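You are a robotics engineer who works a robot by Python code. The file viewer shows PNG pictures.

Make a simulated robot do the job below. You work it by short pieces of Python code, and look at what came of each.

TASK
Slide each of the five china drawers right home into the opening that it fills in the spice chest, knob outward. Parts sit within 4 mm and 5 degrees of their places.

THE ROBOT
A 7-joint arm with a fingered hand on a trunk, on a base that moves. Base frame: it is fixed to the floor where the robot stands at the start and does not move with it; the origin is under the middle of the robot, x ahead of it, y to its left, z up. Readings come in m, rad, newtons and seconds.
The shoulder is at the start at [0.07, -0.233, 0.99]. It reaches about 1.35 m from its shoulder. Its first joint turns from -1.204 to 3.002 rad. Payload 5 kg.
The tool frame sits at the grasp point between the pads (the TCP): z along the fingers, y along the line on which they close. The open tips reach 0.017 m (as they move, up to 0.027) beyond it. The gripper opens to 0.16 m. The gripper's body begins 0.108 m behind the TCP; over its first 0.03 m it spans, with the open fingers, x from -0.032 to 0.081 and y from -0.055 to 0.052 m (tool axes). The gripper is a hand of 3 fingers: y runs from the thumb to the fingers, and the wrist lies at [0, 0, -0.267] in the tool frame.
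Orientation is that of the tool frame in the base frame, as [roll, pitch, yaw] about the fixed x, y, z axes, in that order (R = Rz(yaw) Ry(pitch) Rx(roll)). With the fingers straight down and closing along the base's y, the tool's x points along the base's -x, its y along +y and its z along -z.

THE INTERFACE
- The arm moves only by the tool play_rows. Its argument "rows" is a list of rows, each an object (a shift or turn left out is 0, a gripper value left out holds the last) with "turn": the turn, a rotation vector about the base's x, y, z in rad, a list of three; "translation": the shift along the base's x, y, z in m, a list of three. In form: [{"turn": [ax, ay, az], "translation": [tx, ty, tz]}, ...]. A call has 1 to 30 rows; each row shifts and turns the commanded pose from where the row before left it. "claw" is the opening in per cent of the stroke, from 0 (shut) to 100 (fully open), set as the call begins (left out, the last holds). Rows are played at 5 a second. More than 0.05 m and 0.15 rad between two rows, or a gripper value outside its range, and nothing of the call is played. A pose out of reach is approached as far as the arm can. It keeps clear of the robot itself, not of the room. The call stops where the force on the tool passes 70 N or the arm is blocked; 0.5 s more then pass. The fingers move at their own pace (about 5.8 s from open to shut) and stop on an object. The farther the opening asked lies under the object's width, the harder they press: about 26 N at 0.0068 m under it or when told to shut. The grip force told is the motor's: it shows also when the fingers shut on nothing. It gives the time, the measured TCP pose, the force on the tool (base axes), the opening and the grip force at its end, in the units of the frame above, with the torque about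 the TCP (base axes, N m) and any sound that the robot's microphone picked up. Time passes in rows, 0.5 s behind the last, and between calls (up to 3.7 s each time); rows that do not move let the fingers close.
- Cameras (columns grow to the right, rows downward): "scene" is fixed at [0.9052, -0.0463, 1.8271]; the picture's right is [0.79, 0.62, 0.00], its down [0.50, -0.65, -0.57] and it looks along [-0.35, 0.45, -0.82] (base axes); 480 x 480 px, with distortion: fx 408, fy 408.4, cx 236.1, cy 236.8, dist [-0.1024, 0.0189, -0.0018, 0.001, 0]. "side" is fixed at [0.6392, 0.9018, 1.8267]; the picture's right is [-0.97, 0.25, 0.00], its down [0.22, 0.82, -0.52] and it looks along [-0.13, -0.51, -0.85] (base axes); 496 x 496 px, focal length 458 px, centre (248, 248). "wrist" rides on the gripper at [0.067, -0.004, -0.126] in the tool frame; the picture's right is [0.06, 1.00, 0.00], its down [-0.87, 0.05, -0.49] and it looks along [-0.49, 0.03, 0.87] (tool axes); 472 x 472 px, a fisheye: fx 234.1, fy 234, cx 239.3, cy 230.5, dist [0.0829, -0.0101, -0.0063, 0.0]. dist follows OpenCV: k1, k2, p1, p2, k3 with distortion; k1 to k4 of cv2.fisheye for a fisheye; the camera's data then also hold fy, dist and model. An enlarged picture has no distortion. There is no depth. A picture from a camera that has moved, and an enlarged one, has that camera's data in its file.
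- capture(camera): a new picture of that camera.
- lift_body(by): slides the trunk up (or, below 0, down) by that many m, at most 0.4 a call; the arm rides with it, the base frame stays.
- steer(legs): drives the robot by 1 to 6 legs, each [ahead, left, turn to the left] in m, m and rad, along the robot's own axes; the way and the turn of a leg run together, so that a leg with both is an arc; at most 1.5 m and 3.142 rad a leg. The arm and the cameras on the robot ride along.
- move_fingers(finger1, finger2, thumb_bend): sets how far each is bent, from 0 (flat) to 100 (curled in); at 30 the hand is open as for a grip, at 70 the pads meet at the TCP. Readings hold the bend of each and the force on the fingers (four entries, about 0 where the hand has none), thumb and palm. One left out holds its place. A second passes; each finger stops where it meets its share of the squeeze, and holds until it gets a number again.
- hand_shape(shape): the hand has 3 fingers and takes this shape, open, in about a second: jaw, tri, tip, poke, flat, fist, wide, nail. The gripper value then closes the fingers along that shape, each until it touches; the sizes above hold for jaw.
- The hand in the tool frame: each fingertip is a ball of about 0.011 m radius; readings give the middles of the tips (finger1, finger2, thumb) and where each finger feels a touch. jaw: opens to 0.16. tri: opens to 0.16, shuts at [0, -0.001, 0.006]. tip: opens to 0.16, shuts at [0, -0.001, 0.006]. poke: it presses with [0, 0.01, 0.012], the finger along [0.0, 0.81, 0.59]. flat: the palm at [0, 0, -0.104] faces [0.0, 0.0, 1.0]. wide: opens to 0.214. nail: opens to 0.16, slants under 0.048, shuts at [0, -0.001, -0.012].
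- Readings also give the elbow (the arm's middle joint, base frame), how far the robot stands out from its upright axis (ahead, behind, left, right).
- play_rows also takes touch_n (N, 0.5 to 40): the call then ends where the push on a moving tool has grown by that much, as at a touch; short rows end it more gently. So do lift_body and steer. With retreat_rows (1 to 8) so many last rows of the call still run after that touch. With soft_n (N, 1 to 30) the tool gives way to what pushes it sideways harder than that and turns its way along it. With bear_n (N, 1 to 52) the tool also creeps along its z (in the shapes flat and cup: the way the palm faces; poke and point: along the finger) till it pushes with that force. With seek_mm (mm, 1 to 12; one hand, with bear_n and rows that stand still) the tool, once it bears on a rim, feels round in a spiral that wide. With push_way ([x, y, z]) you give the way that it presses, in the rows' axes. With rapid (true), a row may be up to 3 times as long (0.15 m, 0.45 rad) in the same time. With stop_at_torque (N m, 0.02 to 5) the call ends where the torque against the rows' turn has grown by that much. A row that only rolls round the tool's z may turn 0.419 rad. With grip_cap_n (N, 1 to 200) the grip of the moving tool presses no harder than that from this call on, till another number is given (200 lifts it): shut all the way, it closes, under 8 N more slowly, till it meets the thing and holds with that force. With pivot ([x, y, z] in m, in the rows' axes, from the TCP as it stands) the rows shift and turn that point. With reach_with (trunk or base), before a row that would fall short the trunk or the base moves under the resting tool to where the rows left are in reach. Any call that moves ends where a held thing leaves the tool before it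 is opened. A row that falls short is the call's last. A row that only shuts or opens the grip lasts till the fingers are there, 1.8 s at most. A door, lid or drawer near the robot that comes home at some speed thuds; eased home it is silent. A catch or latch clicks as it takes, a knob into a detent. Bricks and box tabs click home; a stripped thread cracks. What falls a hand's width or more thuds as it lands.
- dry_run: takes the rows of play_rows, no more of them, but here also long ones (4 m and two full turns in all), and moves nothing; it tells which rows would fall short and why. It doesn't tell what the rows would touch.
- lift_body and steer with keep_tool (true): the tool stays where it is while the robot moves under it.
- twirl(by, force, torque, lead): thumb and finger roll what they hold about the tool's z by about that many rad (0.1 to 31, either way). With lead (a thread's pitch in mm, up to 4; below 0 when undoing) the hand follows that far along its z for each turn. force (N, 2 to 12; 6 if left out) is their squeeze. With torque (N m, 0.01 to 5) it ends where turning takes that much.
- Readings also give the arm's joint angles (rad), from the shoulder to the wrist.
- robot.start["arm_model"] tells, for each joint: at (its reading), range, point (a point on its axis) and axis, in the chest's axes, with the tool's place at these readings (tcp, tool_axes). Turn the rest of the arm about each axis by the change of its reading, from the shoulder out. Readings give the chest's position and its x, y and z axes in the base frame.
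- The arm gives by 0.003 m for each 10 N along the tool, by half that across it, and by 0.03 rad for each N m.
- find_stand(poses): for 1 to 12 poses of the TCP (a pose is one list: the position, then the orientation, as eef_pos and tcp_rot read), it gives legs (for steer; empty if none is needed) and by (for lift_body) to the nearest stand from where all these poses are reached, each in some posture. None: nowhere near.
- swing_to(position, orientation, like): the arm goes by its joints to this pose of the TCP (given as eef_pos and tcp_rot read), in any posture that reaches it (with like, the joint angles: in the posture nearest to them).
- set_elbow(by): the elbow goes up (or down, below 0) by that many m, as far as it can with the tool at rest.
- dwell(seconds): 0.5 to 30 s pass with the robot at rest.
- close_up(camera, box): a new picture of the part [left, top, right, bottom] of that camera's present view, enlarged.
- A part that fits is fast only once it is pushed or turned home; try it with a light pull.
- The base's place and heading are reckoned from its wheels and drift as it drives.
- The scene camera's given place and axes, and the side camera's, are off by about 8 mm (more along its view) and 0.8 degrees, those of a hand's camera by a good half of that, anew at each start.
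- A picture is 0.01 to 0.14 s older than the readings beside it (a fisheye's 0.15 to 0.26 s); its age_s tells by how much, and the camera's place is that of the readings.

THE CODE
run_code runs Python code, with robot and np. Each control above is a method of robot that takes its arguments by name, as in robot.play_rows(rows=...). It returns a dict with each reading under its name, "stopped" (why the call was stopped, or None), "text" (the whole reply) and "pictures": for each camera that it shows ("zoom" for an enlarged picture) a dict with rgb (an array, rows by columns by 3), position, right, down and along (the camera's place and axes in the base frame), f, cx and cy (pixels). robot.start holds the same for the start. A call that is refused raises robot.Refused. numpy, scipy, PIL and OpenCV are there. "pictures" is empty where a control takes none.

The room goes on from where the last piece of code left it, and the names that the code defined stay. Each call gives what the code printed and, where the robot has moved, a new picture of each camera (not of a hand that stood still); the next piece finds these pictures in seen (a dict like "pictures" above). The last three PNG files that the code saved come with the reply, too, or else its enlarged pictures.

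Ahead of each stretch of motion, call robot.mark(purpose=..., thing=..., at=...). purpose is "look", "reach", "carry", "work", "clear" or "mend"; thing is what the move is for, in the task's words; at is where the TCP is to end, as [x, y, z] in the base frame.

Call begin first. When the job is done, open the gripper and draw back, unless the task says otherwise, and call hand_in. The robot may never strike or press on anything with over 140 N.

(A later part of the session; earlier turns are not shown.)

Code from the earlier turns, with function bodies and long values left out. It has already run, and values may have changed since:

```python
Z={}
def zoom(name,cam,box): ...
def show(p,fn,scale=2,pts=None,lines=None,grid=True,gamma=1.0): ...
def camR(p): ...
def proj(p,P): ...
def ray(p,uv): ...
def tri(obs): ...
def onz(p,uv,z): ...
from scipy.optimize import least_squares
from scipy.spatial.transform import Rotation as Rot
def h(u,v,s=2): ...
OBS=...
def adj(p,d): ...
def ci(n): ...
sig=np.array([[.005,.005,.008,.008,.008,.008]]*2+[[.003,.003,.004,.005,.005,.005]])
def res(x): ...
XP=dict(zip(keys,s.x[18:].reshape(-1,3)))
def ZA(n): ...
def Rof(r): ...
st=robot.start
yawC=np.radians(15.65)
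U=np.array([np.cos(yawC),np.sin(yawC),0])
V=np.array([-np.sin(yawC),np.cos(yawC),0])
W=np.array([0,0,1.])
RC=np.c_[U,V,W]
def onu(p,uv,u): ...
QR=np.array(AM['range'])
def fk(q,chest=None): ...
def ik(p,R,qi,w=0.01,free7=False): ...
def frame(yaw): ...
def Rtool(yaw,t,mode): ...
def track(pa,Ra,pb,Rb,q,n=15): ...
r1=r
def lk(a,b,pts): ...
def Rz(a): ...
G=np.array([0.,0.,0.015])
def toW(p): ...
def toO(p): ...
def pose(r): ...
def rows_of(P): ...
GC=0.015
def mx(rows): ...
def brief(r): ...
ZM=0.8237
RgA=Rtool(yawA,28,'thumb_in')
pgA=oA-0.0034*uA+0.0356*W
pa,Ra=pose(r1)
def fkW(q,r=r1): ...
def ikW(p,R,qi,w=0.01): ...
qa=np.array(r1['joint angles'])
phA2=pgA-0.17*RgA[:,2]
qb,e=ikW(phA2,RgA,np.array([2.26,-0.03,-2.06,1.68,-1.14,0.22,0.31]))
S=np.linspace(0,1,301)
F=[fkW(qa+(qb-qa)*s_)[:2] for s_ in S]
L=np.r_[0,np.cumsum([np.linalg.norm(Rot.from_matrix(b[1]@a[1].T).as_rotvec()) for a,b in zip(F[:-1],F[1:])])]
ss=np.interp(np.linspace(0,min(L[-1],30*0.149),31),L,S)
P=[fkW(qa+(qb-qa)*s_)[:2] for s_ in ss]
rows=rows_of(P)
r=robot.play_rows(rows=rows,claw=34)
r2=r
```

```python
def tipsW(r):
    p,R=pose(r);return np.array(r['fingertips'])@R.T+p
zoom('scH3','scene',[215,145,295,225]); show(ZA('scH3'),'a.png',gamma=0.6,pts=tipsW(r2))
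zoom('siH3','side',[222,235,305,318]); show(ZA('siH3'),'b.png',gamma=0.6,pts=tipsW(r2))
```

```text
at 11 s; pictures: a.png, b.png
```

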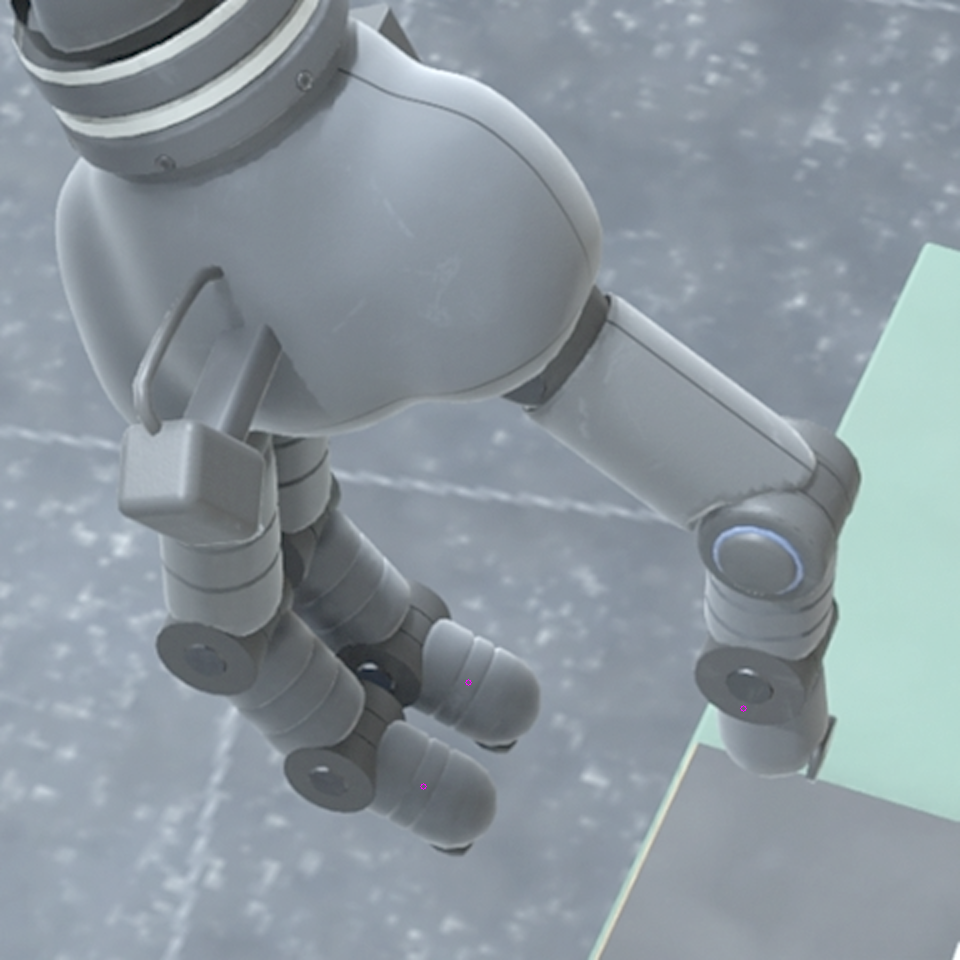

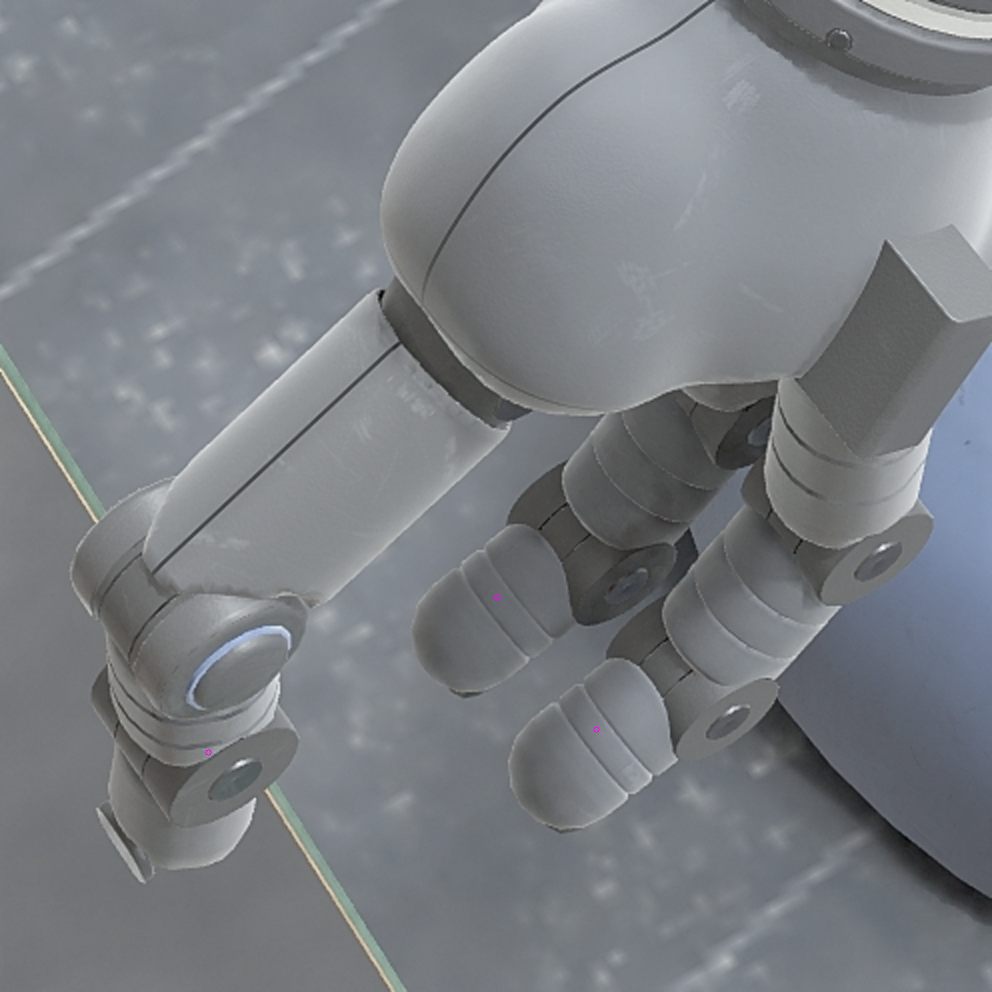

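```python
c=robot.capture(camera='wrist');print(c['text'],c.keys())
print(r2['pictures'].keys(), c['pictures']['wrist']['position'], Z['w2A']['position'])
for rr,pp in [(st,Z['wA']),(r1,Z['wA2']),(r2,Z['w2A'])]+([(r2,r2['pictures']['wrist'])] if 'wrist' in r2['pictures'] else []):
    print((pp['position']-rr['eef_pos'])@Rof(rr),(camR(pp)@Rof(rr)).ravel())
print(Z['scH3']['position'],Z['scH3']['right'])
```

```text
taken dict_keys(['stopped', 'text', 'taken', 'pictures'])
dict_keys([]) [0.505  0.4259 1.1218] [0.505  0.4259 1.1218]
[ 0.0652 -0.0042 -0.1277] [ 0.0606  0.9982  0.0001 -0.8702  0.0529 -0.4898 -0.4889  0.0295  0.8717]
[ 0.0669 -0.0049 -0.1268] [ 0.0633  0.998  -0.0002 -0.8704  0.0551 -0.4893 -0.4883  0.0311  0.8722]
[ 0.0676 -0.0052 -0.1281] [ 0.0633  0.998   0.0005 -0.8695  0.0553 -0.4908 -0.4899  0.0307  0.8712]
[ 0.9052 -0.0463  1.8271] [0.7885 0.6151 0.    ]
at 11 s; pictures: none, as the robot has not moved
```

```python
TC=np.array([0.067,-0.004,-0.1263]);RCT=np.mean([camR(Z['wA'])@Rof(st),camR(Z['wA2'])@Rof(r1),camR(Z['w2A'])@Rof(r2)],0);RCT=Rot.from_matrix(RCT).as_matrix()
STN={}  # station: reading, wrist picture, drifted?
def station(n,r,wp,drift=True):
    Rc=Rot.from_matrix(camR(wp).T@RCT).as_matrix()
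    tp=np.array(r['fingertips']);tp[:,0]=[.015,-.015,0]
    STN[n]=dict(pr=np.array(r['eef_pos']),Rr=Rof(r),pc=wp['position']-Rc@TC,Rc=Rc,drift=drift,tips=tp)
    PAR['S'+n]=np.zeros(6);PRI['S'+n]=(np.zeros(6),np.array([.0006]*3+[.0012]*3))
PAR={};PRI={}
def par(n,v,s): PAR[n]=np.array(v,float);PRI[n]=(np.array(v,float),np.ones(len(v))*np.array(s))
par('sc',np.zeros(6),sig[0]);par('si',np.zeros(6),sig[1]);par('w',np.zeros(6),sig[2]);par('G',[0,0,.015],[.0015,.0015,.003])
par('rt',[.0105,.012],.001)
station('0',st,Z['wA'],False);station('1',r1,Z['wA2']);station('2',r2,Z['w2A'])
IMS={'wA':'0','wS':'0','wCh':'0','wA2':'1','wS2':'1','w2A':'2','w2Ch':'2','w2F':'2'}
def toolpose(n,P=PAR):
    s=STN[n];d=P['S'+n];p=s['pc']+d[:3];R=Rot.from_rotvec(d[3:]).as_matrix()@s['Rc']
    if s['drift']: g=P['G'];Q=Rz(g[2]);p=Q@p+np.r_[g[:2],0];R=Q@R
    return p,R
def cam(n,P=PAR):
    if n.startswith('sc'): return adj(Z[n],P['sc'])
    if n.startswith('si'): return adj(Z[n],P['si'])
    p,R=toolpose(IMS[n],P);q=dict(Z[n]);q['position']=p+R@TC;q['right'],q['down'],q['along']=RCT@R.T
    return adj(q,P['w'])
c0=RC@[.857,.359,0]
par('ch',[c0[0],c0[1],yawC],.05);par('chz',[.876,.929,.935,.980,.986,1.022],.02);par('chv',[.106,-.021,-.015,.003,.009],.01);par('zm',[ZM],.02)
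for d in 'ABCDE':
    o=(XP[d+'_FL']+XP[d+'_FR'])/2;f=XP[d+'_FL']-XP[d+'_FR']
    par('p'+d,[o[0],o[1],np.arctan2(-f[0],f[1])],.05);par('d'+d,[np.linalg.norm(f),o[2]-ZM],.01)
par('dd',[.080,.0005,.0015],.003)
def chpt(nm,P):
    d,c=nm.split('_');z=P['chz'];v=P['chv']
    vr,vl,zb,zt={'A':(-v[0],v[0],z[0],z[1]),'E':(-v[0],v[1],z[2],z[3]),'B':(v[2],v[0],z[2],z[3]),'D':(-v[0],v[3],z[4],z[5]),'C':(v[4],v[0],z[4],z[5])}[d]
    x,y,a=P['ch'];vv=vl if c[1]=='l' else vr
    return np.array([x-np.sin(a)*vv,y+np.cos(a)*vv,zb if c[0]=='b' else zt])
def dloc(d,c,P=PAR):
    w,hh=P['d'+d];dd=P['dd']
    if c[0]=='f': return np.array([0,P['fl'+d][int(c[1:])],hh/2+P['flz'][0]])
    sg=1 if c[1]=='L' else -1
    if c[0]=='F': return np.array([0,sg*w/2,0 if c.endswith('b') else hh])
    return np.array([dd[0],sg*(w/2-dd[1]),0 if c.endswith('b') else hh-dd[2]])
def dpose(d,P=PAR):
    x,y,a=P['p'+d];return np.array([x,y,P['zm'][0]]),Rz(a)
def point(k,P=PAR):
    if k.startswith('ch'): return chpt(k[2:],P)
    if k in P: return P[k]
    d,c=k.split('_');o,R=dpose(d,P);return o+R@dloc(d,c,P)
par('flA',[-.075,-.047,-.02,.02,.047,.075],.01);par('flz',[0],.001)
for k in ['T_FL','T_FR','T_BL','T_BR','M_FR','M_BR']: par(k,XP[k],.05)
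PO=[]
for k,o in OBS.items():
    for n,u,v in o: PO.append((k,n,h(u,v),1.8 if k[0]=='T' else 0.9))
def addp(n,dct,s=0.8):
    for k,uv in dct.items(): PO.append((k,n,h(*uv),s))
addp('wCh',dict(chA_br=(155,269),chA_bl=(671,190),chA_tr=(155,375),chA_tl=(704,295),chE_br=(155,388),chB_bl=(708,306),chE_bl=(373,358),chB_br=(388,355),chE_tr=(155,489),chB_tl=(739,408),chE_tl=(384,458),chB_tr=(400,455),chD_br=(155,502),chC_bl=(743,420),chD_bl=(454,463),chC_br=(470,461),chD_tr=(155,597),chC_tl=(773,514),chD_tl=(468,554),chC_tr=(486,552)))
addp('w2Ch',dict(chE_br=(670,557),chA_tr=(683,561),chD_br=(546,520),chE_tr=(563,525),chA_br=(769,586),chD_tr=(410,479),chE_bl=(703,751),chB_br=(705,763),chE_tl=(625,756),chB_tr=(627,769),chD_bl=(620,809),chC_br=(624,821),chD_tl=(539,821),chC_tr=(544,835),E_FR=(850,82),E_FL=(865,403),E_FRb=(912,186),E_FLb=(915,448),E_BR=(713,181),E_BL=(748,441)))
addp('w2A',dict(chA_br=(197,151),chA_tr=(23,98),chE_br=(1,93),chE_bl=(62,488),chB_br=(66,512),A_FR=(575,151),A_FL=(535,916),A_FRb=(657,194),A_FLb=(598,863),A_BR=(316,159)))
addp('w2A',{'A_f%d'%i:uv for i,uv in enumerate([(608,318),(600,430),(592,531),(583,657),(578,737),(572,812)])},0.5)
fl=[(197,410),(282,393),(368,376),(491,352),(579,334),(668,317)]
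addp('wA',{'A_f%d'%i:uv for i,uv in enumerate(fl)},0.5)
for i,q in enumerate(lk(Z['wA'],Z['wA2'],[h(*x) for x in fl])): PO.append(('A_f%d'%i,'wA2',tuple(q),0.5))
TO=[('2',0,'scH3',h(449,801)),('2',1,'scH3',h(494,697)),('2',2,'scH3',h(774,721)),('2',1,'siH3',h(572,766)),('2',0,'siH3',h(474,631)),('2',2,'siH3',h(183,797)),
    ('0',1,'scH',h(800,479)),('0',2,'scH',h(265,769)),('0',1,'siH',h(810,908)),('0',2,'siH',h(564,462))]
SO=[('2',i,n,h(*uv)) for n,i,L_ in [('w2F',0,[(566,282),(607,236)]),('w2F',1,[(544,408),(590,367)]),('w2F',2,[(298,328),(250,279)]),('w2A',0,[(765,765),(830,700)]),('w2A',1,[(737,928),(795,879)]),('w2A',2,[(409,832),(340,760)])] for uv in L_]
def solve(free=None,verbose=True):
    ks=[k for k in PAR if free is None or k in free];ix=np.cumsum([0]+[len(PAR[k]) for k in ks])
    def un(x):
        P=dict(PAR);P.update({k:x[a:b] for k,a,b in zip(ks,ix[:-1],ix[1:])});return P
    def res(x,lab=False):
        P=un(x);C={};r=[];l=[];pc={}
        def gc(n):
            if n not in C: C[n]=cam(n,P)
            return C[n]
        for k,n,uv,s in PO:
            if k not in pc: pc[k]=point(k,P)
            r+=list((proj(gc(n),pc[k])[0]-uv)/s);l+=[(k,n)]*2
        TP={s:toolpose(s,P) for s in STN}
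        for s,i,n,uv in TO:
            p,R=TP[s];r+=list((proj(gc(n),p+R@STN[s]['tips'][i])[0]-uv)/1.8);l+=[(s,i,n)]*2
        for s,i,n,uv in SO:
            p,R=TP[s];c=gc(n);r.append((np.linalg.norm(np.cross(p+R@STN[s]['tips'][i]-c['position'],ray(c,uv)))-P['rt'][i//2])/.0005);l.append((s,i,n))
        for n,s in STN.items():
            d=P['S'+n];r+=list((s['pc']+d[:3]-s['pr'])/.0011)+list((d[3:]-Rot.from_matrix(s['Rr']@s['Rc'].T).as_rotvec())/.002);l+=[('read',n)]*6
        for k in ks: r+=list((P[k]-PRI[k][0])/PRI[k][1]);l+=[('pri',k)]*len(P[k])
        return (np.array(r),l) if lab else np.array(r)
    s=least_squares(res,np.concatenate([PAR[k] for k in ks]),loss='soft_l1',f_scale=2,x_scale=0.001,max_nfev=15)
    PAR.update(un(s.x));r,l=res(s.x,True)
    sd=np.sqrt(np.diag(np.linalg.inv(s.jac.T@s.jac)));SD={k:sd[a:b] for k,a,b in zip(ks,ix[:-1],ix[1:])}
    print('rms',np.sqrt(np.mean(r**2)),[(l[i],round(r[i],1)) for i in np.argsort(-abs(r))[:6]])
    return SD
SD=solve()
for k in PAR: print(k,PAR[k],SD[k])
```

```text
rms 0.8706013562429511 [(('pri', 'S2'), np.float64(-6.1)), (('2', 2, 'siH3'), np.float64(4.4)), (('2', 2, 'scH3'), np.float64(-3.5)), (('chE_br', 'w2A'), np.float64(-3.5)), (('2', 0, 'scH3'), np.float64(-3.1)), (('2', 1, 'siH3'), np.float64(2.9))]
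sc [-0.0093  0.0027  0.0007 -0.0036 -0.0104  0.003 ] [0.003  0.0029 0.0029 0.0027 0.0026 0.0023]
si [-0.0028 -0.0007 -0.0044 -0.0001 -0.0063 -0.0008] [0.0025 0.0022 0.0025 0.0022 0.0025 0.0022]
w [ 0.0001  0.0033  0.0046 -0.0017  0.0012  0.0001] [0.0005 0.0005 0.0007 0.0014 0.0014 0.0022]
G [0.0038 0.0022 0.017 ] [0.0014 0.0013 0.0016]
rt [0.0093 0.0121] [0.0003 0.0004]
S0 [-0.0011  0.0015 -0.0015  0.0003  0.0018  0.0003] [0.0007 0.0008 0.0007 0.0009 0.0012 0.001 ]
S1 [-0.     -0.0006 -0.0001 -0.0007 -0.0003 -0.001 ] [0.0005 0.0006 0.0005 0.001  0.0009 0.001 ]
S2 [ 0.0011  0.0017 -0.0037  0.0009  0.0013  0.002 ] [0.0007 0.0008 0.001  0.001  0.0012 0.0013]
ch [0.7294 0.576  0.2723] [0.0019 0.0015 0.0038]
chz [0.8767 0.9293 0.9357 0.9799 0.9862 1.0225] [0.0017 0.0016 0.0015 0.0014 0.0014 0.0013]
chv [ 0.1058 -0.0211 -0.015   0.0033  0.0093] [0.0004 0.0003 0.0003 0.0004 0.0004]
zm [0.8264] [0.0015]
pA [0.6097 0.5395 0.3109] [0.0014 0.0013 0.0027]
dA [0.21   0.0505] [0.0006 0.0005]
pB [0.6466 0.1735 0.2006] [0.0018 0.0015 0.004 ]
dB [0.119 0.041] [0.0006 0.0006]
pC [0.7697 0.21   0.1511] [0.002  0.0017 0.0045]
dC [0.0949 0.0334] [0.0006 0.0006]
pD [0.8782 0.2817 0.4174] [0.0022 0.0018 0.0043]
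dD [0.1071 0.0336] [0.0006 0.0006]
pE [0.7295 0.3526 0.357 ] [0.0018 0.0015 0.0042]
dE [0.0824 0.0424] [0.0004 0.0004]
dd [0.0798 0.0003 0.0018] [0.0003 0.0002 0.0003]
flA [-0.0739 -0.0468 -0.0196  0.0187  0.0459  0.0732] [0.0003 0.0003 0.0002 0.0003 0.0003 0.0003]
flz [0.] [0.0003]
T_FL [0.6919 0.692  1.035 ] [0.0018 0.0017 0.0016]
T_FR [0.7567 0.458  1.0335] [0.0019 0.0017 0.0016]
T_BL [0.7833 0.7178 1.0367] [0.002  0.0019 0.0016]
T_BR [0.8493 0.4837 1.0351] [0.0021 0.0018 0.0016]
M_FR [0.6402 0.0853 0.8225] [0.0021 0.0021 0.0023]
M_BR [0.9993 0.1857 0.8226] [0.0028 0.0024 0.0025]
at 11 s; pictures: none, as the robot has not moved
```

```python
import inspect
def loosen(n,sp=.003,sr=.005): PRI['S'+n]=(np.zeros(6),np.array([sp]*3+[sr]*3))
def solve(free=None,show_n=6):
    ks=[k for k in PAR if free is None or k in free];ix=np.cumsum([0]+[len(PAR[k]) for k in ks])
    def un(x):
        P=dict(PAR);P.update({k:x[a:b] for k,a,b in zip(ks,ix[:-1],ix[1:])});return P
    def res(x,lab=False):
        P=un(x);C={};r=[];l=[];pc={}
        def gc(n):
            if n not in C: C[n]=cam(n,P)
            return C[n]
        for k,n,uv,s in PO:
            if k not in pc: pc[k]=point(k,P)
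            r+=list((proj(gc(n),pc[k])[0]-uv)/s);l+=[(k,n)]*2
        TP={s:toolpose(s,P) for s in STN}
        for s,i,n,uv in TO:
            p,R=TP[s];r+=list((proj(gc(n),p+R@STN[s]['tips'][i])[0]-uv)/1.8);l+=[(s,i,n)]*2
        for s,i,n,uv in SO:
            p,R=TP[s];c=gc(n);r.append((np.linalg.norm(np.cross(p+R@STN[s]['tips'][i]-c['position'],ray(c,uv)))-P['rt'][i//2])/.0005);l.append((s,i,n))
        for k in ks: r+=list((P[k]-PRI[k][0])/PRI[k][1]);l+=[('pri',k)]*len(P[k])
        return (np.array(r),l) if lab else np.array(r)
    s=least_squares(res,np.concatenate([PAR[k] for k in ks]),loss='soft_l1',f_scale=2,x_scale=0.001,max_nfev=12)
    PAR.update(un(s.x));r,l=res(s.x,True)
    sd=np.sqrt(np.diag(np.linalg.inv(s.jac.T@s.jac)));SD={k:sd[a:b] for k,a,b in zip(ks,ix[:-1],ix[1:])}
    print('rms',round(np.sqrt(np.mean(r**2)),2),[(l[i],float(round(r[i],1))) for i in np.argsort(-abs(r))[:show_n]])
    return SD
for n in STN: loosen(n)
SD=solve()
for k in ['sc','si','w','G','rt','S0','S1','S2','ch','chz','chv','zm','pA','dA','dd','flA']: print(k,PAR[k],SD[k])
for n,s_ in STN.items(): print(n,'reading-campose',s_['pr']-s_['pc'],Rot.from_matrix(s_['Rr']@s_['Rc'].T).as_rotvec())
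def joint(sn,a,b):
    p,R=toolpose(sn)
    f=lambda x:np.r_[proj(cam(a[0]),p+R@x)[0]-h(*a[1]),proj(cam(b[0]),p+R@(x*[-1,1,1]))[0]-h(*b[1])]
    s_=least_squares(f,[.02,0,0]);return s_.x,np.abs(s_.fun).max()
for nm,a,b in [('fDIP',(325,780),(728,720)),('fPIP',(206,659),(878,560)),('tDIP',(751,685),(235,780)),('tPIP',(757,562),(243,672)),('ftip',(449,801),(572,766)),('ttip',(774,721),(183,797))]:
    print(nm,joint('2',('scH3',a),('siH3',b)))
```

```text
rms 0.58 [(('chE_br', 'w2A'), -3.0), (('2', 2, 'scH3'), -2.0), (('pri', 'sc'), -1.9), (('chD_bl', 'w2Ch'), 1.8), (('pri', 'S2'), 1.8), (('pri', 'S2'), 1.7)]
sc [-0.0073 -0.0018  0.0008 -0.0074 -0.0149  0.0073] [0.0037 0.0031 0.0038 0.0026 0.0031 0.0032]
si [-0.0001 -0.003  -0.0015  0.0017 -0.008   0.0016] [0.003  0.0026 0.0034 0.0022 0.0028 0.0032]
w [-0.0001  0.0038  0.0022 -0.0026  0.0005  0.0013] [0.0006 0.0006 0.0008 0.0031 0.0027 0.0031]
G [0.0007 0.0001 0.0158] [0.0015 0.0014 0.0025]
rt [0.0091 0.0114] [0.0003 0.0004]
S0 [-0.0005  0.0015 -0.0004 -0.0035  0.0055 -0.0013] [0.0021 0.0021 0.0019 0.0029 0.0034 0.0032]
S1 [-0.0002 -0.0006  0.0007 -0.0001 -0.0005 -0.0014] [0.0024 0.0025 0.0023 0.0038 0.004  0.0037]
S2 [ 0.0033  0.0008 -0.0021  0.0007  0.009   0.0087] [0.0022 0.002  0.002  0.0031 0.0042 0.0037]
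ch [0.7273 0.5723 0.2681] [0.0027 0.0024 0.0043]
chz [0.8796 0.9323 0.9386 0.9828 0.989  1.0253] [0.0027 0.0025 0.0024 0.0023 0.0023 0.0022]
chv [ 0.1055 -0.0211 -0.015   0.0032  0.0093] [0.0004 0.0003 0.0003 0.0004 0.0004]
zm [0.8297] [0.0025]
pA [0.6079 0.5357 0.3099] [0.0024 0.0022 0.0035]
dA [0.2097 0.0501] [0.0008 0.0005]
dd [0.0796 0.0004 0.0021] [0.0003 0.0002 0.0004]
flA [-0.0738 -0.0467 -0.0195  0.0189  0.0461  0.0735] [0.0003 0.0003 0.0002 0.0003 0.0003 0.0004]
0 reading-campose [-0.0018  0.0003 -0.0014] [-0.     -0.0002  0.0018]
1 reading-campose [ 0.      0.0008 -0.0004] [-0.0003 -0.0008 -0.0009]
2 reading-campose [-0.0002  0.0004 -0.0022] [-0.0005  0.0001 -0.0013]
fDIP (array([ 0.0242,  0.0578, -0.0091]), np.float64(1.1578071860324997))
fPIP (array([ 0.027 ,  0.0646, -0.0523]), np.float64(0.6125940393768303))
tDIP (array([ 0.0085, -0.0439, -0.0126]), np.float64(0.30194603477519877))
tPIP (array([ 0.0116, -0.0629, -0.0505]), np.float64(0.2035786199672316))
ftip (array([0.0128, 0.0411, 0.0116]), np.float64(0.33744493556810085))
ttip (array([-0.0042, -0.0345,  0.0115]), np.float64(0.9768483320499399))
at 11 s; pictures: none, as the robot has not moved
```

```python
p_,R_=toolpose('2')
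for nm,a,b in [('f1DIP',(325,780),(757,272)),('f2DIP',(376,677),(708,423)),('tDIP',(751,685),(152,324))]:
    X,e=tri([(cam('scH3'),h(*a)),(cam('w2F'),h(*b))]);print(nm,(X-p_)@R_,e)
def onx(n,uv,x,sn):
    p,R=toolpose(sn);c=cam(n);d=ray(c,h(*uv))@R;o=(c['position']-p)@R;return o+d*(x-o[0])/d[0]
for nm,a,b,x in [('fDIP',(325,780),(728,720),.027),('fPIP',(206,659),(878,560),.028),('tDIP',(751,685),(235,780),.014),('tPIP',(757,562),(243,672),.016),('ftip',(449,801),(572,766),.015),('ttip',(774,721),(183,797),0)]:
    print(nm,onx('scH3',a,x,'2'),onx('siH3',b,-x,'2'))
print(STN['2']['tips'])
```

```text
f1DIP [ 0.0241  0.0581 -0.0095] [np.float64(7.003571814066799e-05), np.float64(7.003571814080903e-05)]
f2DIP [-0.01    0.0596 -0.006 ] [np.float64(6.223576466040784e-05), np.float64(6.22357646604431e-05)]
tDIP [ 0.0118 -0.0475 -0.0171] [np.float64(0.0010074757353881335), np.float64(0.00100747573538853)]
fDIP [ 0.027   0.0554 -0.0126] [-0.027   0.0518 -0.0143]
fPIP [ 0.028   0.0637 -0.0535] [-0.028   0.0624 -0.0539]
tDIP [ 0.014  -0.0482 -0.0179] [-0.014  -0.0528 -0.023 ]
tPIP [ 0.016  -0.0663 -0.0546] [-0.016  -0.0699 -0.0584]
ftip [0.015  0.039  0.0095] [-0.015   0.0368  0.0071]
ttip [ 0.     -0.0381  0.0076] [ 0.     -0.0412  0.0032]
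[[ 0.015   0.0378  0.0077]
 [-0.015   0.0375  0.0069]
 [ 0.     -0.0389  0.0054]]
at 11 s; pictures: none, as the robot has not moved
```

```python
def sync():
    global G,GC,U,V,RC,OC
    G=PAR['G'].copy();GC=G[2];U,V=frame(np.degrees(PAR['ch'][2]));RC=np.c_[U,V,W];OC=np.r_[PAR['ch'][:2],0]
sync()
from scipy.spatial.transform import Slerp
def path(wps,step=0.03,rstep=0.11,blend=0.03,ease=True,nmin=2):
    # polyline with rounded corners, eased at both ends
    ps=np.array([w[0] for w in wps]);Rs=Rot.from_matrix(np.array([w[1] for w in wps]))
    seg=[max(np.linalg.norm(ps[i+1]-ps[i]),(Rs[i+1]*Rs[i].inv()).magnitude()*step/rstep,1e-6) for i in range(len(wps)-1)]
    L=np.r_[0,np.cumsum(seg)];sl=Slerp(L,Rs)
    def at(s):
        for i in range(1,len(L)-1):
            b=min(blend,seg[i-1]/2,seg[i]/2)
            if abs(s-L[i])<b:
                a=ps[i]+(ps[i-1]-ps[i])*b/seg[i-1];c=ps[i]+(ps[i+1]-ps[i])*b/seg[i];t=(s-L[i]+b)/(2*b)
                return (1-t)**2*a+2*t*(1-t)*ps[i]+t*t*c
        return np.array([np.interp(s,L,ps[:,k]) for k in range(3)])
    n=max(nmin,int(np.ceil(L[-1]/step+(1.6 if ease else 0))))
    w=np.ones(n)
    if ease and n>=4: w[[0,-1]]=.4;w[[1,-2]]=.8
    S=np.r_[0,np.cumsum(w)]/w.sum()*L[-1];S[-1]=L[-1]
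    return [(at(s),sl([min(s,L[-1])])[0].as_matrix()) for s in S]
oA,RA=dpose('A');yawA=np.degrees(PAR['pA'][2])
RgA=Rtool(yawA,23,'thumb_in')
pgA=oA+RA@[-.00275,0,.0312]-.0062*RgA[:,2]+.0007*RgA[:,1]
cur=toolpose('2')
tgt=(pgA+0.035*W,RgA)
P=path([cur,tgt],step=0.025);rows=rows_of(P);print(mx(rows))
r=robot.play_rows(rows=rows,claw=25);brief(r);r3=r;print(tgt[0]@RC)
def zoom_at(name,camn,X,half):
    base={'scene':adj(st['pictures']['scene'],PAR['sc']),'side':adj(st['pictures']['side'],PAR['si'])}[camn]
    u,v=proj(base,X)[0];return zoom(name,camn,[int(u-half),int(v-half),int(u-half)+2*half,int(v-half)+2*half])
zoom('w3','wrist',[130,120,350,340]);station('3',r3,Z['w3']);loosen('3');IMS['w3']='3';PAR['S3']=PAR['S2'].copy()
zoom_at('sc3','scene',pgA+0.015*W,40);zoom_at('si3','side',pgA+0.015*W,41)
def tipsS(n):
    p,R=toolpose(n);return STN[n]['tips']@R.T+p
ptsA=[point('A_f%d'%i) for i in range(6)]
show(cam('w3'),'a.png',pts=list(tipsS('3'))+ptsA);show(cam('sc3'),'b.png',pts=tipsS('3'),gamma=.7);show(cam('si3'),'c.png',pts=tipsS('3'),gamma=.6)
```

```text
(7, np.float64(0.02344612313255725), np.float64(0.015123507876924956))
t 13.7 stop None | uvw [0.7177 0.3571 0.9029] F [0.1 1.  0.5] M [0.01 0.02 0.02] open 0.0405 grip 0.1 [0.0, 0.1, 0.0, 0.1, 0.0, 0.0]
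   tips [[0.0154, 0.0297, 0.0055], [-0.0151, 0.0295, 0.0064], [-0.0001, -0.0316, 0.0058]] q [2.461, -0.098, -2.208, 1.682, -0.946, 0.428, 0.365]
    ["joints allow a turn about the tool's z of: [2.793, -1.92]"]
[0.7223 0.3552 0.9013]
at 14 s; pictures: scene, wrist, side, a.png, b.png, c.png
```

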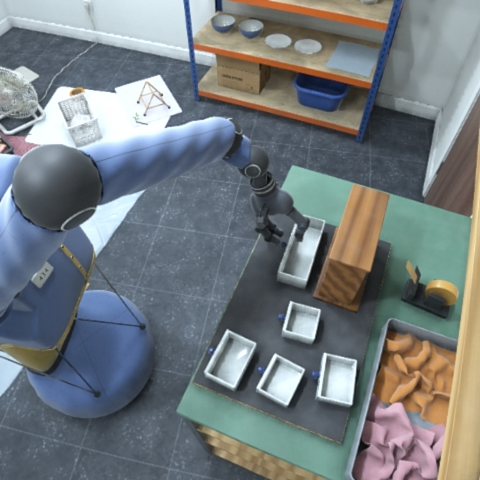

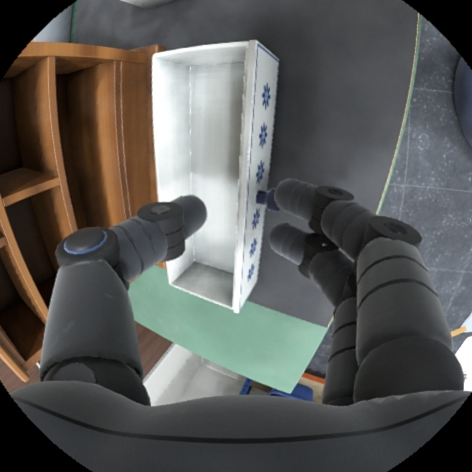

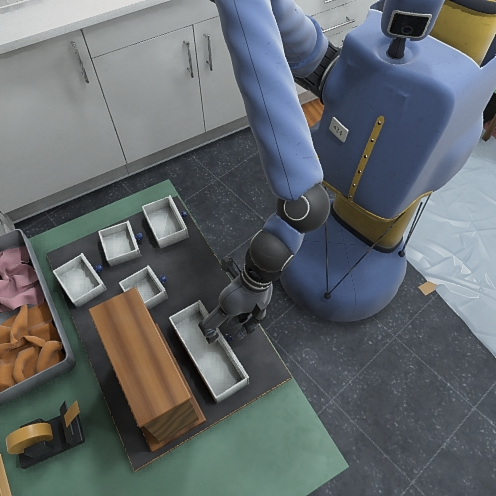

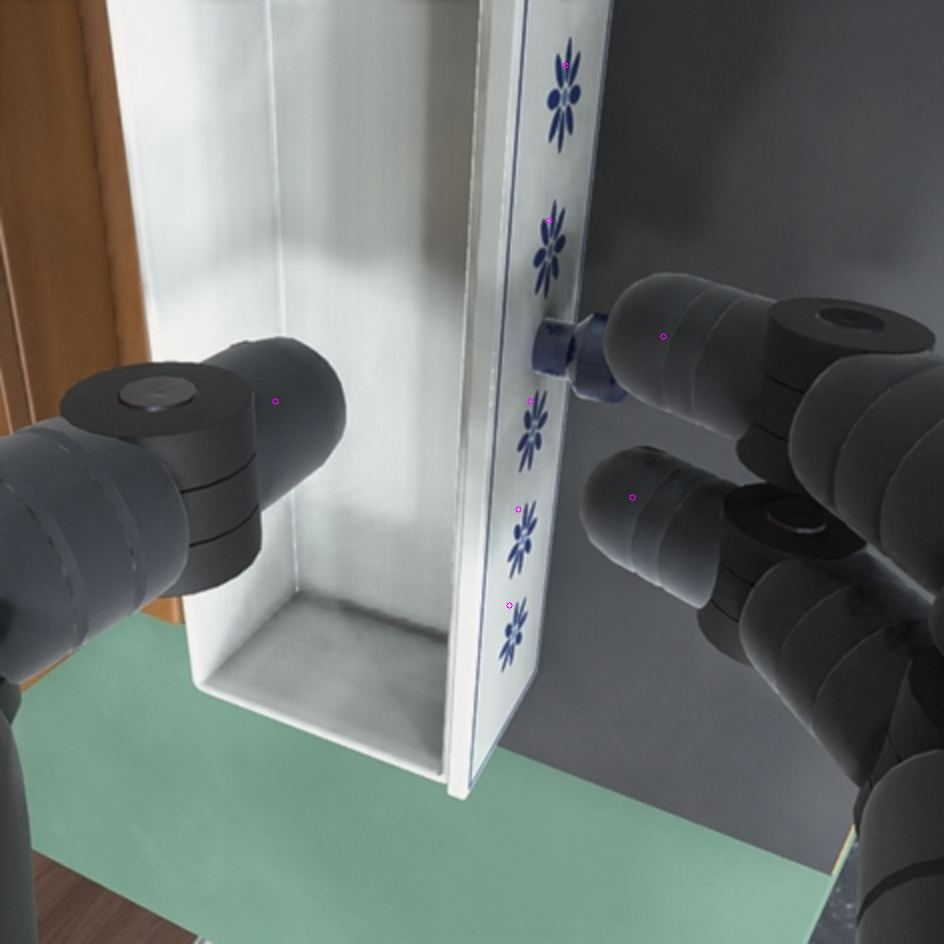

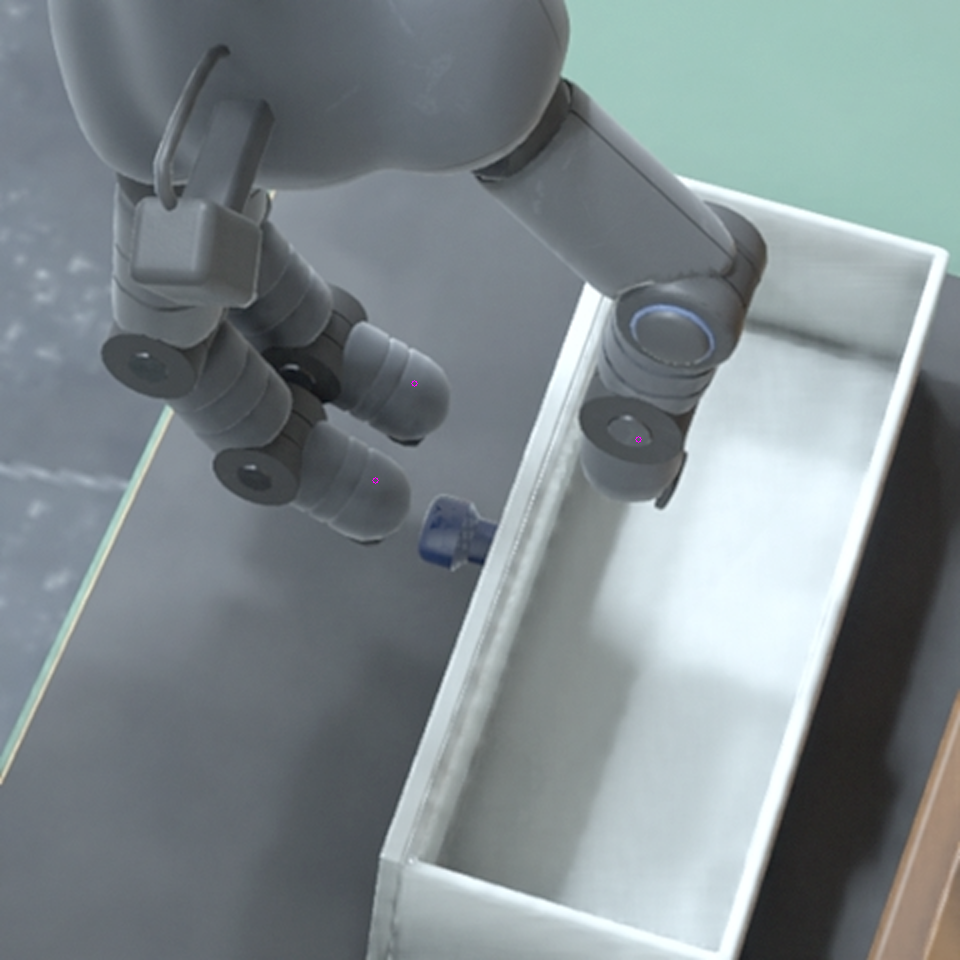

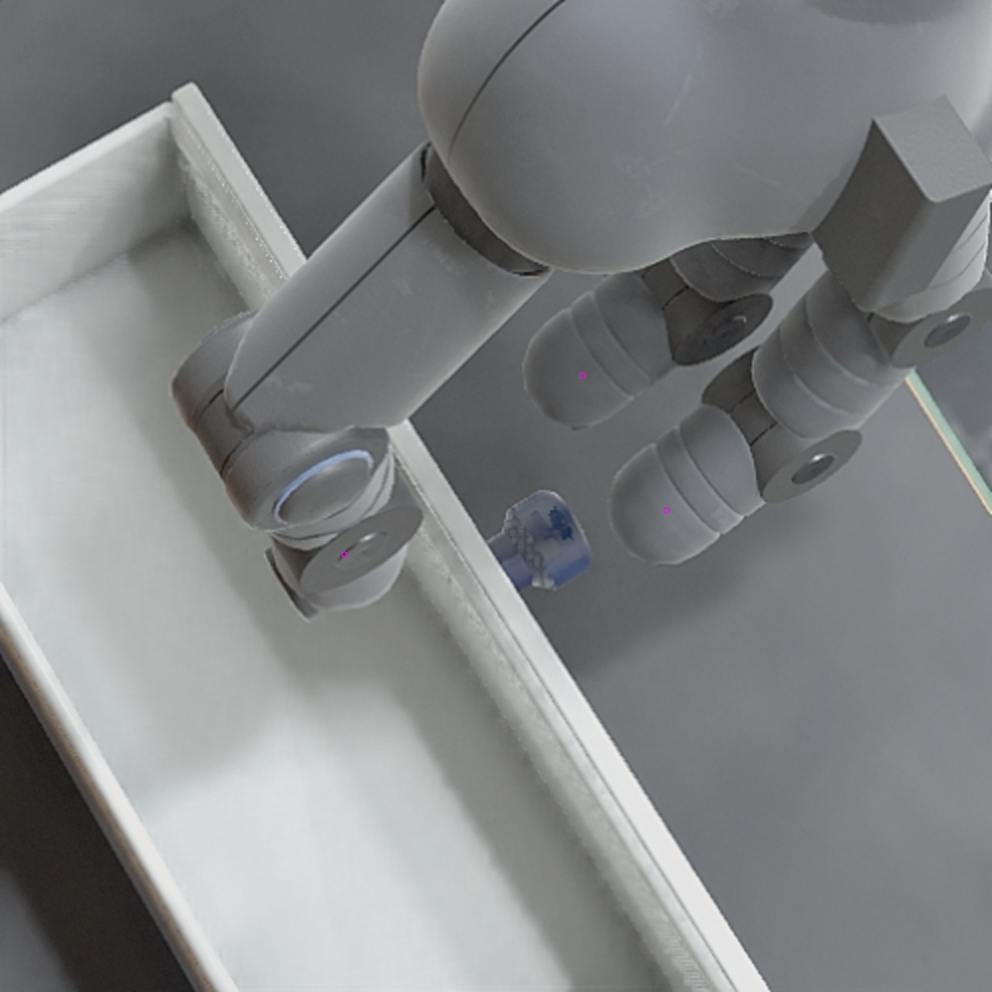

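```python
zoom('w3b','wrist',[130,120,350,340]);print(Z['w3b']['position'],Z['w3']['position'],Z['w3b']['along'],Z['w3']['along'],Z['w3']['f'])
pts=[h(563,97),h(549,251),h(514,636)];print(lk(Z['w3'],Z['w3b'],pts)-pts)
zoom('w3c','wrist',[140,30,310,200]);zoom('w3d','wrist',[0,35,170,205])
for n in ('w3b','w3c','w3d'): IMS[n]='3'
CHK=['ch%s_%s'%(d,c) for d in 'ABCDE' for c in ('bl','br','tl','tr')]
show(cam('w3c'),'a.png',pts=ptsA+[point(k) for k in ('A_FR','A_FRb','A_BR')],gamma=1.3);show(cam('w3d'),'b.png',pts=[point(k) for k in CHK],gamma=.7)
```

```text
[0.5802 0.4491 1.0227] [0.5802 0.4491 1.0227] [ 0.1713  0.5568 -0.8128] [ 0.1713  0.5568 -0.8128] 444.0
[[ 0.0082  0.0017]
 [ 0.0166  0.0224]
 [ 0.0175 -0.0148]]
at 14 s; pictures: a.png, b.png
```

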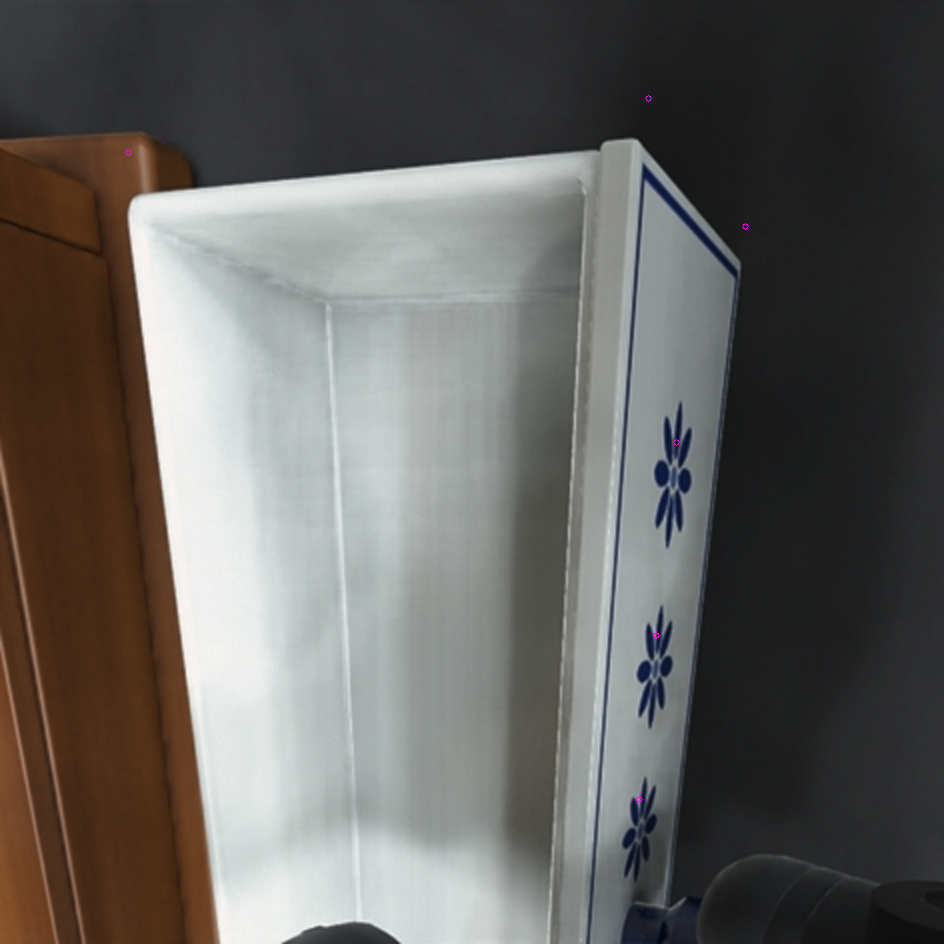

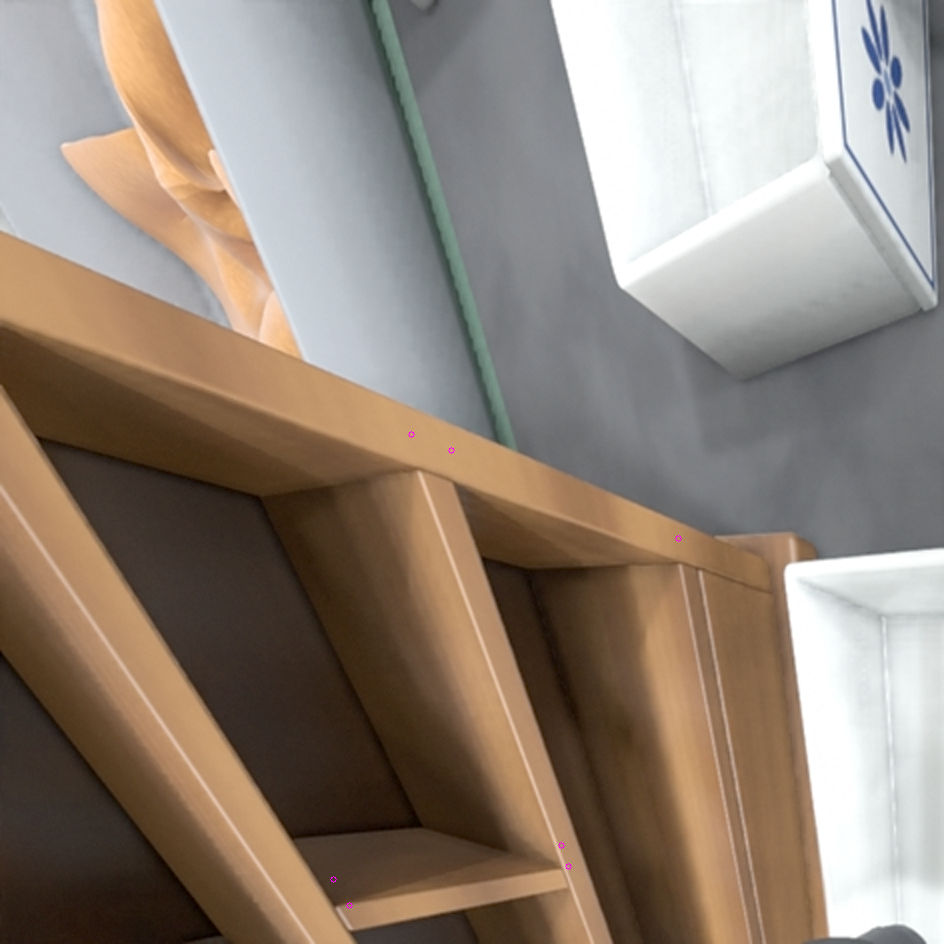

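```python
addp('w3',{'A_f%d'%(i+1):uv for i,uv in enumerate([(563,97),(549,251),(532,433),(522,541),(514,636)])},0.5)
addp('w3',dict(A_FL=(467,800),A_FLb=(539,670),A_BL=(194,686)),1.0)
addp('w3c',dict(A_FR=(637,140),A_FRb=(742,262),A_BR=(128,198)),1.2);addp('w3c',dict(A_f0=(673,477),A_f1=(655,668),A_f2=(640,830)),.5)
addp('w3d',dict(chE_br=(419,471),chA_tr=(454,484),chA_br=(681,564),chE_bl=(559,869),chB_br=(567,888),chE_tl=(336,906),chB_tr=(353,930),E_FL=(838,152),E_FLb=(938,304),E_BL=(620,285)),1.2)
SO+=[('3',i,'w3',h(*uv)) for i,L_ in enumerate([[(604,335),(667,272),(625,385)],[(580,500),(640,446),(598,547)],[(347,408),(280,337),(328,455)]]) for uv in L_]
TO+=[('3',0,'sc3',h(368,498)),('3',1,'sc3',h(407,398)),('3',2,'sc3',h(631,452)),('3',0,'si3',h(578,372)),('3',1,'si3',h(665,508)),('3',2,'si3',h(343,546))]
par('rt',[.0103,.0118],.0003)
SD=solve();sync()
for k in ['sc','si','w','G','rt','S0','S1','S2','S3','ch','chz','chv','zm','pA','dA','dd','flA']: print(k,PAR[k],SD[k])
oA,RA=dpose('A');print((tipsS('3')-oA)@RA)
for n,s_ in STN.items(): print(n,'reading-campose',s_['pr']-s_['pc'],Rot.from_matrix(s_['Rr']@s_['Rc'].T).as_rotvec())
print('moved',toolpose('3')[0]-toolpose('2')[0],'commanded',tgt[0]-cur[0])
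```

```text
rms 0.7 [(('3', 1, 'si3'), -3.2), (('2', 2, 'scH3'), -3.1), (('3', 2, 'si3'), -3.1), (('pri', 'S2'), 3.0), (('chE_br', 'w2A'), -3.0), (('2', 0, 'scH3'), -2.9)]
sc [-0.0057 -0.0028  0.0021 -0.0082 -0.0166  0.0075] [0.0034 0.003  0.0036 0.0025 0.0029 0.003 ]
si [ 0.     -0.004   0.0006  0.0012 -0.0083  0.0004] [0.0029 0.0025 0.0031 0.0021 0.0027 0.003 ]
w [-0.0008  0.0032  0.0029 -0.0002  0.0001  0.0006] [0.0005 0.0004 0.0006 0.0027 0.0025 0.0027]
G [0.0009 0.0001 0.0137] [0.0015 0.0014 0.0024]
rt [0.01   0.0114] [0.0002 0.0002]
S0 [ 0.0008  0.0015  0.0002 -0.0023  0.0036 -0.0006] [0.002  0.002  0.0018 0.0027 0.0031 0.003 ]
S1 [-0.0001  0.0005  0.0021  0.0001 -0.0019  0.0006] [0.0023 0.0024 0.0024 0.0037 0.004  0.0034]
S2 [ 0.0013  0.0018 -0.0009  0.0013  0.0151  0.0125] [0.0018 0.0017 0.0018 0.0027 0.0039 0.0032]
S3 [ 0.0032 -0.0017 -0.005  -0.0027 -0.0036 -0.0033] [0.0019 0.0018 0.0019 0.0029 0.0036 0.0031]
ch [0.7267 0.5719 0.2676] [0.0023 0.0022 0.0041]
chz [0.8799 0.9328 0.939  0.983  0.9893 1.0255] [0.0022 0.0021 0.002  0.0019 0.002  0.0019]
chv [ 0.1052 -0.021  -0.015   0.0031  0.0091] [0.0004 0.0003 0.0003 0.0004 0.0004]
zm [0.8302] [0.0021]
pA [0.6074 0.535  0.311 ] [0.0022 0.0021 0.0033]
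dA [0.2091 0.0502] [0.0007 0.0004]
dd [0.0796 0.0003 0.0023] [0.0003 0.0001 0.0003]
flA [-0.0735 -0.0464 -0.0193  0.0191  0.0463  0.0735] [0.0003 0.0002 0.0002 0.0002 0.0003 0.0003]
[[-0.0298 -0.0155  0.0531]
 [-0.0288  0.0145  0.0522]
 [ 0.0267 -0.0012  0.0774]]
0 reading-campose [-0.0018  0.0003 -0.0014] [-0.     -0.0002  0.0018]
1 reading-campose [ 0.      0.0008 -0.0004] [-0.0003 -0.0008 -0.0009]
2 reading-campose [-0.0002  0.0004 -0.0022] [-0.0005  0.0001 -0.0013]
3 reading-campose [-0.0014 -0.0013 -0.0022] [-0.0021 -0.0015  0.0007]
moved [ 0.0697  0.0167 -0.1077] commanded [ 0.068   0.0176 -0.1054]
at 14 s; pictures: none, as the robot has not moved
```

```python
for i in range(3):
    o=[(cam(n),uv) for s_,j,n,uv in TO if s_=='3' and j==i];X,e=tri(o);print(i,(X-oA)@RA,np.round(e,4))
X,e=tri([(cam('sc3'),h(447,533)),(cam('si3'),h(552,537))]);print('knob head',(X-oA)@RA,e)
print((tri([(cam('sc3'),h(380,853)),(cam('si3'),h(193,81))])[0]-oA)@RA)
for sn in '023':
  p_,R_=toolpose(sn)
  for i in range(3):
    o=[(cam(n),uv) for s_,j,n,uv in TO if s_==sn and j==i]
    if o: X,e=tri(o);print(sn,i,(X-tipsS(sn)[i])@RC,np.round(e,4))
for n in ['scH3','sc3','siH3','si3','w3','w3c','w3d']: print(n,Z[n]['f'],Z[n]['cx'],Z[n]['cy'])
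```

```text
0 [-0.0306 -0.0149  0.0522] [0. 0.]
1 [-0.0304  0.0158  0.052 ] [0. 0.]
2 [0.0255 0.0004 0.0779] [0.0001 0.0001]
knob head [-0.0142  0.0002  0.0248] [np.float64(0.00047560866412826766), np.float64(0.00047560866412826766)]
[-0.0001 -0.1043  0.0508]
0 1 [-0.0002  0.0005  0.0002] [0.0003 0.0003]
0 2 [-0.0002 -0.0003 -0.0005] [0.0009 0.0009]
2 0 [ 0.0007 -0.0018 -0.0012] [0.0003 0.0003]
2 1 [ 0.0013 -0.0011 -0.0016] [0.0002 0.0002]
2 2 [ 0.0009 -0.0021 -0.0009] [0.0003 0.0003]
3 0 [-0.0009  0.0006 -0.0009] [0. 0.]
3 1 [-0.0017  0.0012 -0.0002] [0. 0.]
3 2 [-0.0013  0.0015  0.0005] [0.0001 0.0001]
scH3 2434.5 126.6 550.1
sc3 2431.8 -59.1 220.4
siH3 2734.0 155.4 77.7
si3 2767.3 387.1 -272.2
w3 444.0 234.2 236.9
w3c 468.4 277.0 533.2
w3d 232.2 497.8 497.8
at 14 s; pictures: none, as the robot has not moved
```

```python
cur=toolpose('3');tgt=(cur[0]+RA@[-.0006,0,-.0335],cur[1])
r=robot.play_rows(rows=rows_of(path([cur,tgt],step=0.009)),touch_n=6);brief(r)
cur=tgt
ZR=lambda n:[{'translation':[0,0,0]}]*n
if not r['stopped']:
    r=robot.play_rows(rows=ZR(5),claw=0,grip_cap_n=14);brief(r);print(r['text'])
r4=r
zoom('w4','wrist',[130,120,350,340]);zoom_at('sc4','scene',pgA,40);zoom_at('si4','side',pgA,41)
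show(Z['w4'],'a.png');show(Z['sc4'],'b.png',gamma=.7);show(Z['si4'],'c.png',gamma=.6)
```

```text
t 15.5 stop None | uvw [0.7187 0.3564 0.8699] F [1.1 0.5 0.2] M [0.01 0.02 0.  ] open 0.0405 grip 0.1 [0.0, 0.0, 0.1, 0.0, 0.1, 0.0]
   tips [[0.0154, 0.0297, 0.0055], [-0.0151, 0.0295, 0.0064], [-0.0001, -0.0316, 0.0058]] q [2.426, -0.108, -2.22, 1.703, -0.927, 0.38, 0.393]
    ["joints allow a turn about the tool's z of: [2.793, -1.745]"]
t 18.1 stop None | uvw [0.7185 0.3563 0.8695] F [-0.8  0.3 -1.5] M [ 0.    0.08 -0.02] open 0.021 grip 14.3 [5.9, 5.8, 0.0, 0.0, 9.7, 0.1]
   tips [[0.0149, 0.0191, 0.0058], [-0.0151, 0.019, 0.0059], [0.0011, -0.02, 0.0041]] q [2.426, -0.106, -2.22, 1.703, -0.927, 0.382, 0.393]
    ['mean force: [-0.52, -0.21, 0.07]', 'touch: [[0.0076, 0.0157, 0.0064], [-0.0077, 0.0158, 0.0053], [0.0, -0.0117, 0.0002]]', "joints allow a turn about the tool's z of: [2.793, -1.745]"]
t: 18.1
eef_pos: [0.6051, 0.5253, 0.8695]
tcp_rot: [-2.734, -0.007, -1.285]
force: [-0.9, 0.1, -1.5]
mean force: [-0.52, -0.21, 0.07]
moment: [-0.02, 0.08, -0.02]
gripper_width: 0.021
finger_force: 14.3
shape: jaw
bend: [66.0, 66.0, 65.0]
finger forces: [5.9, 5.8, 0.0, 0.0, 9.7, 0.1]
fingertips: [[0.0149, 0.0191, 0.0058], [-0.0151, 0.019, 0.0059], [0.0011, -0.02, 0.0041]]
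touch: [[0.0076, 0.0157, 0.0064], [-0.0077, 0.0158, 0.0053], [0.0, -0.0117, 0.0002]]
joint angles: [2.426, -0.106, -2.22, 1.703, -0.927, 0.382, 0.393]
elbow: [0.4622, 0.0951, 1.3943]
joints allow a turn about the tool's z of: [2.793, -1.745]
trunk travel left (down, up): [-0.38, 0.56]
robot x, y, heading: [0.0008, -0.0011, 0.507]
stands out: [0.839, 0.28, 0.28, 0.31]
chest position: [0.0043, 0.0011, 0.9897]
chest axes: [[0.8733, 0.4871, -0.0043], [-0.4871, 0.8734, 0.0007], [0.0042, 0.0015, 1.0]]
at 18 s; pictures: scene, wrist, side, a.png, b.png, c.png
```

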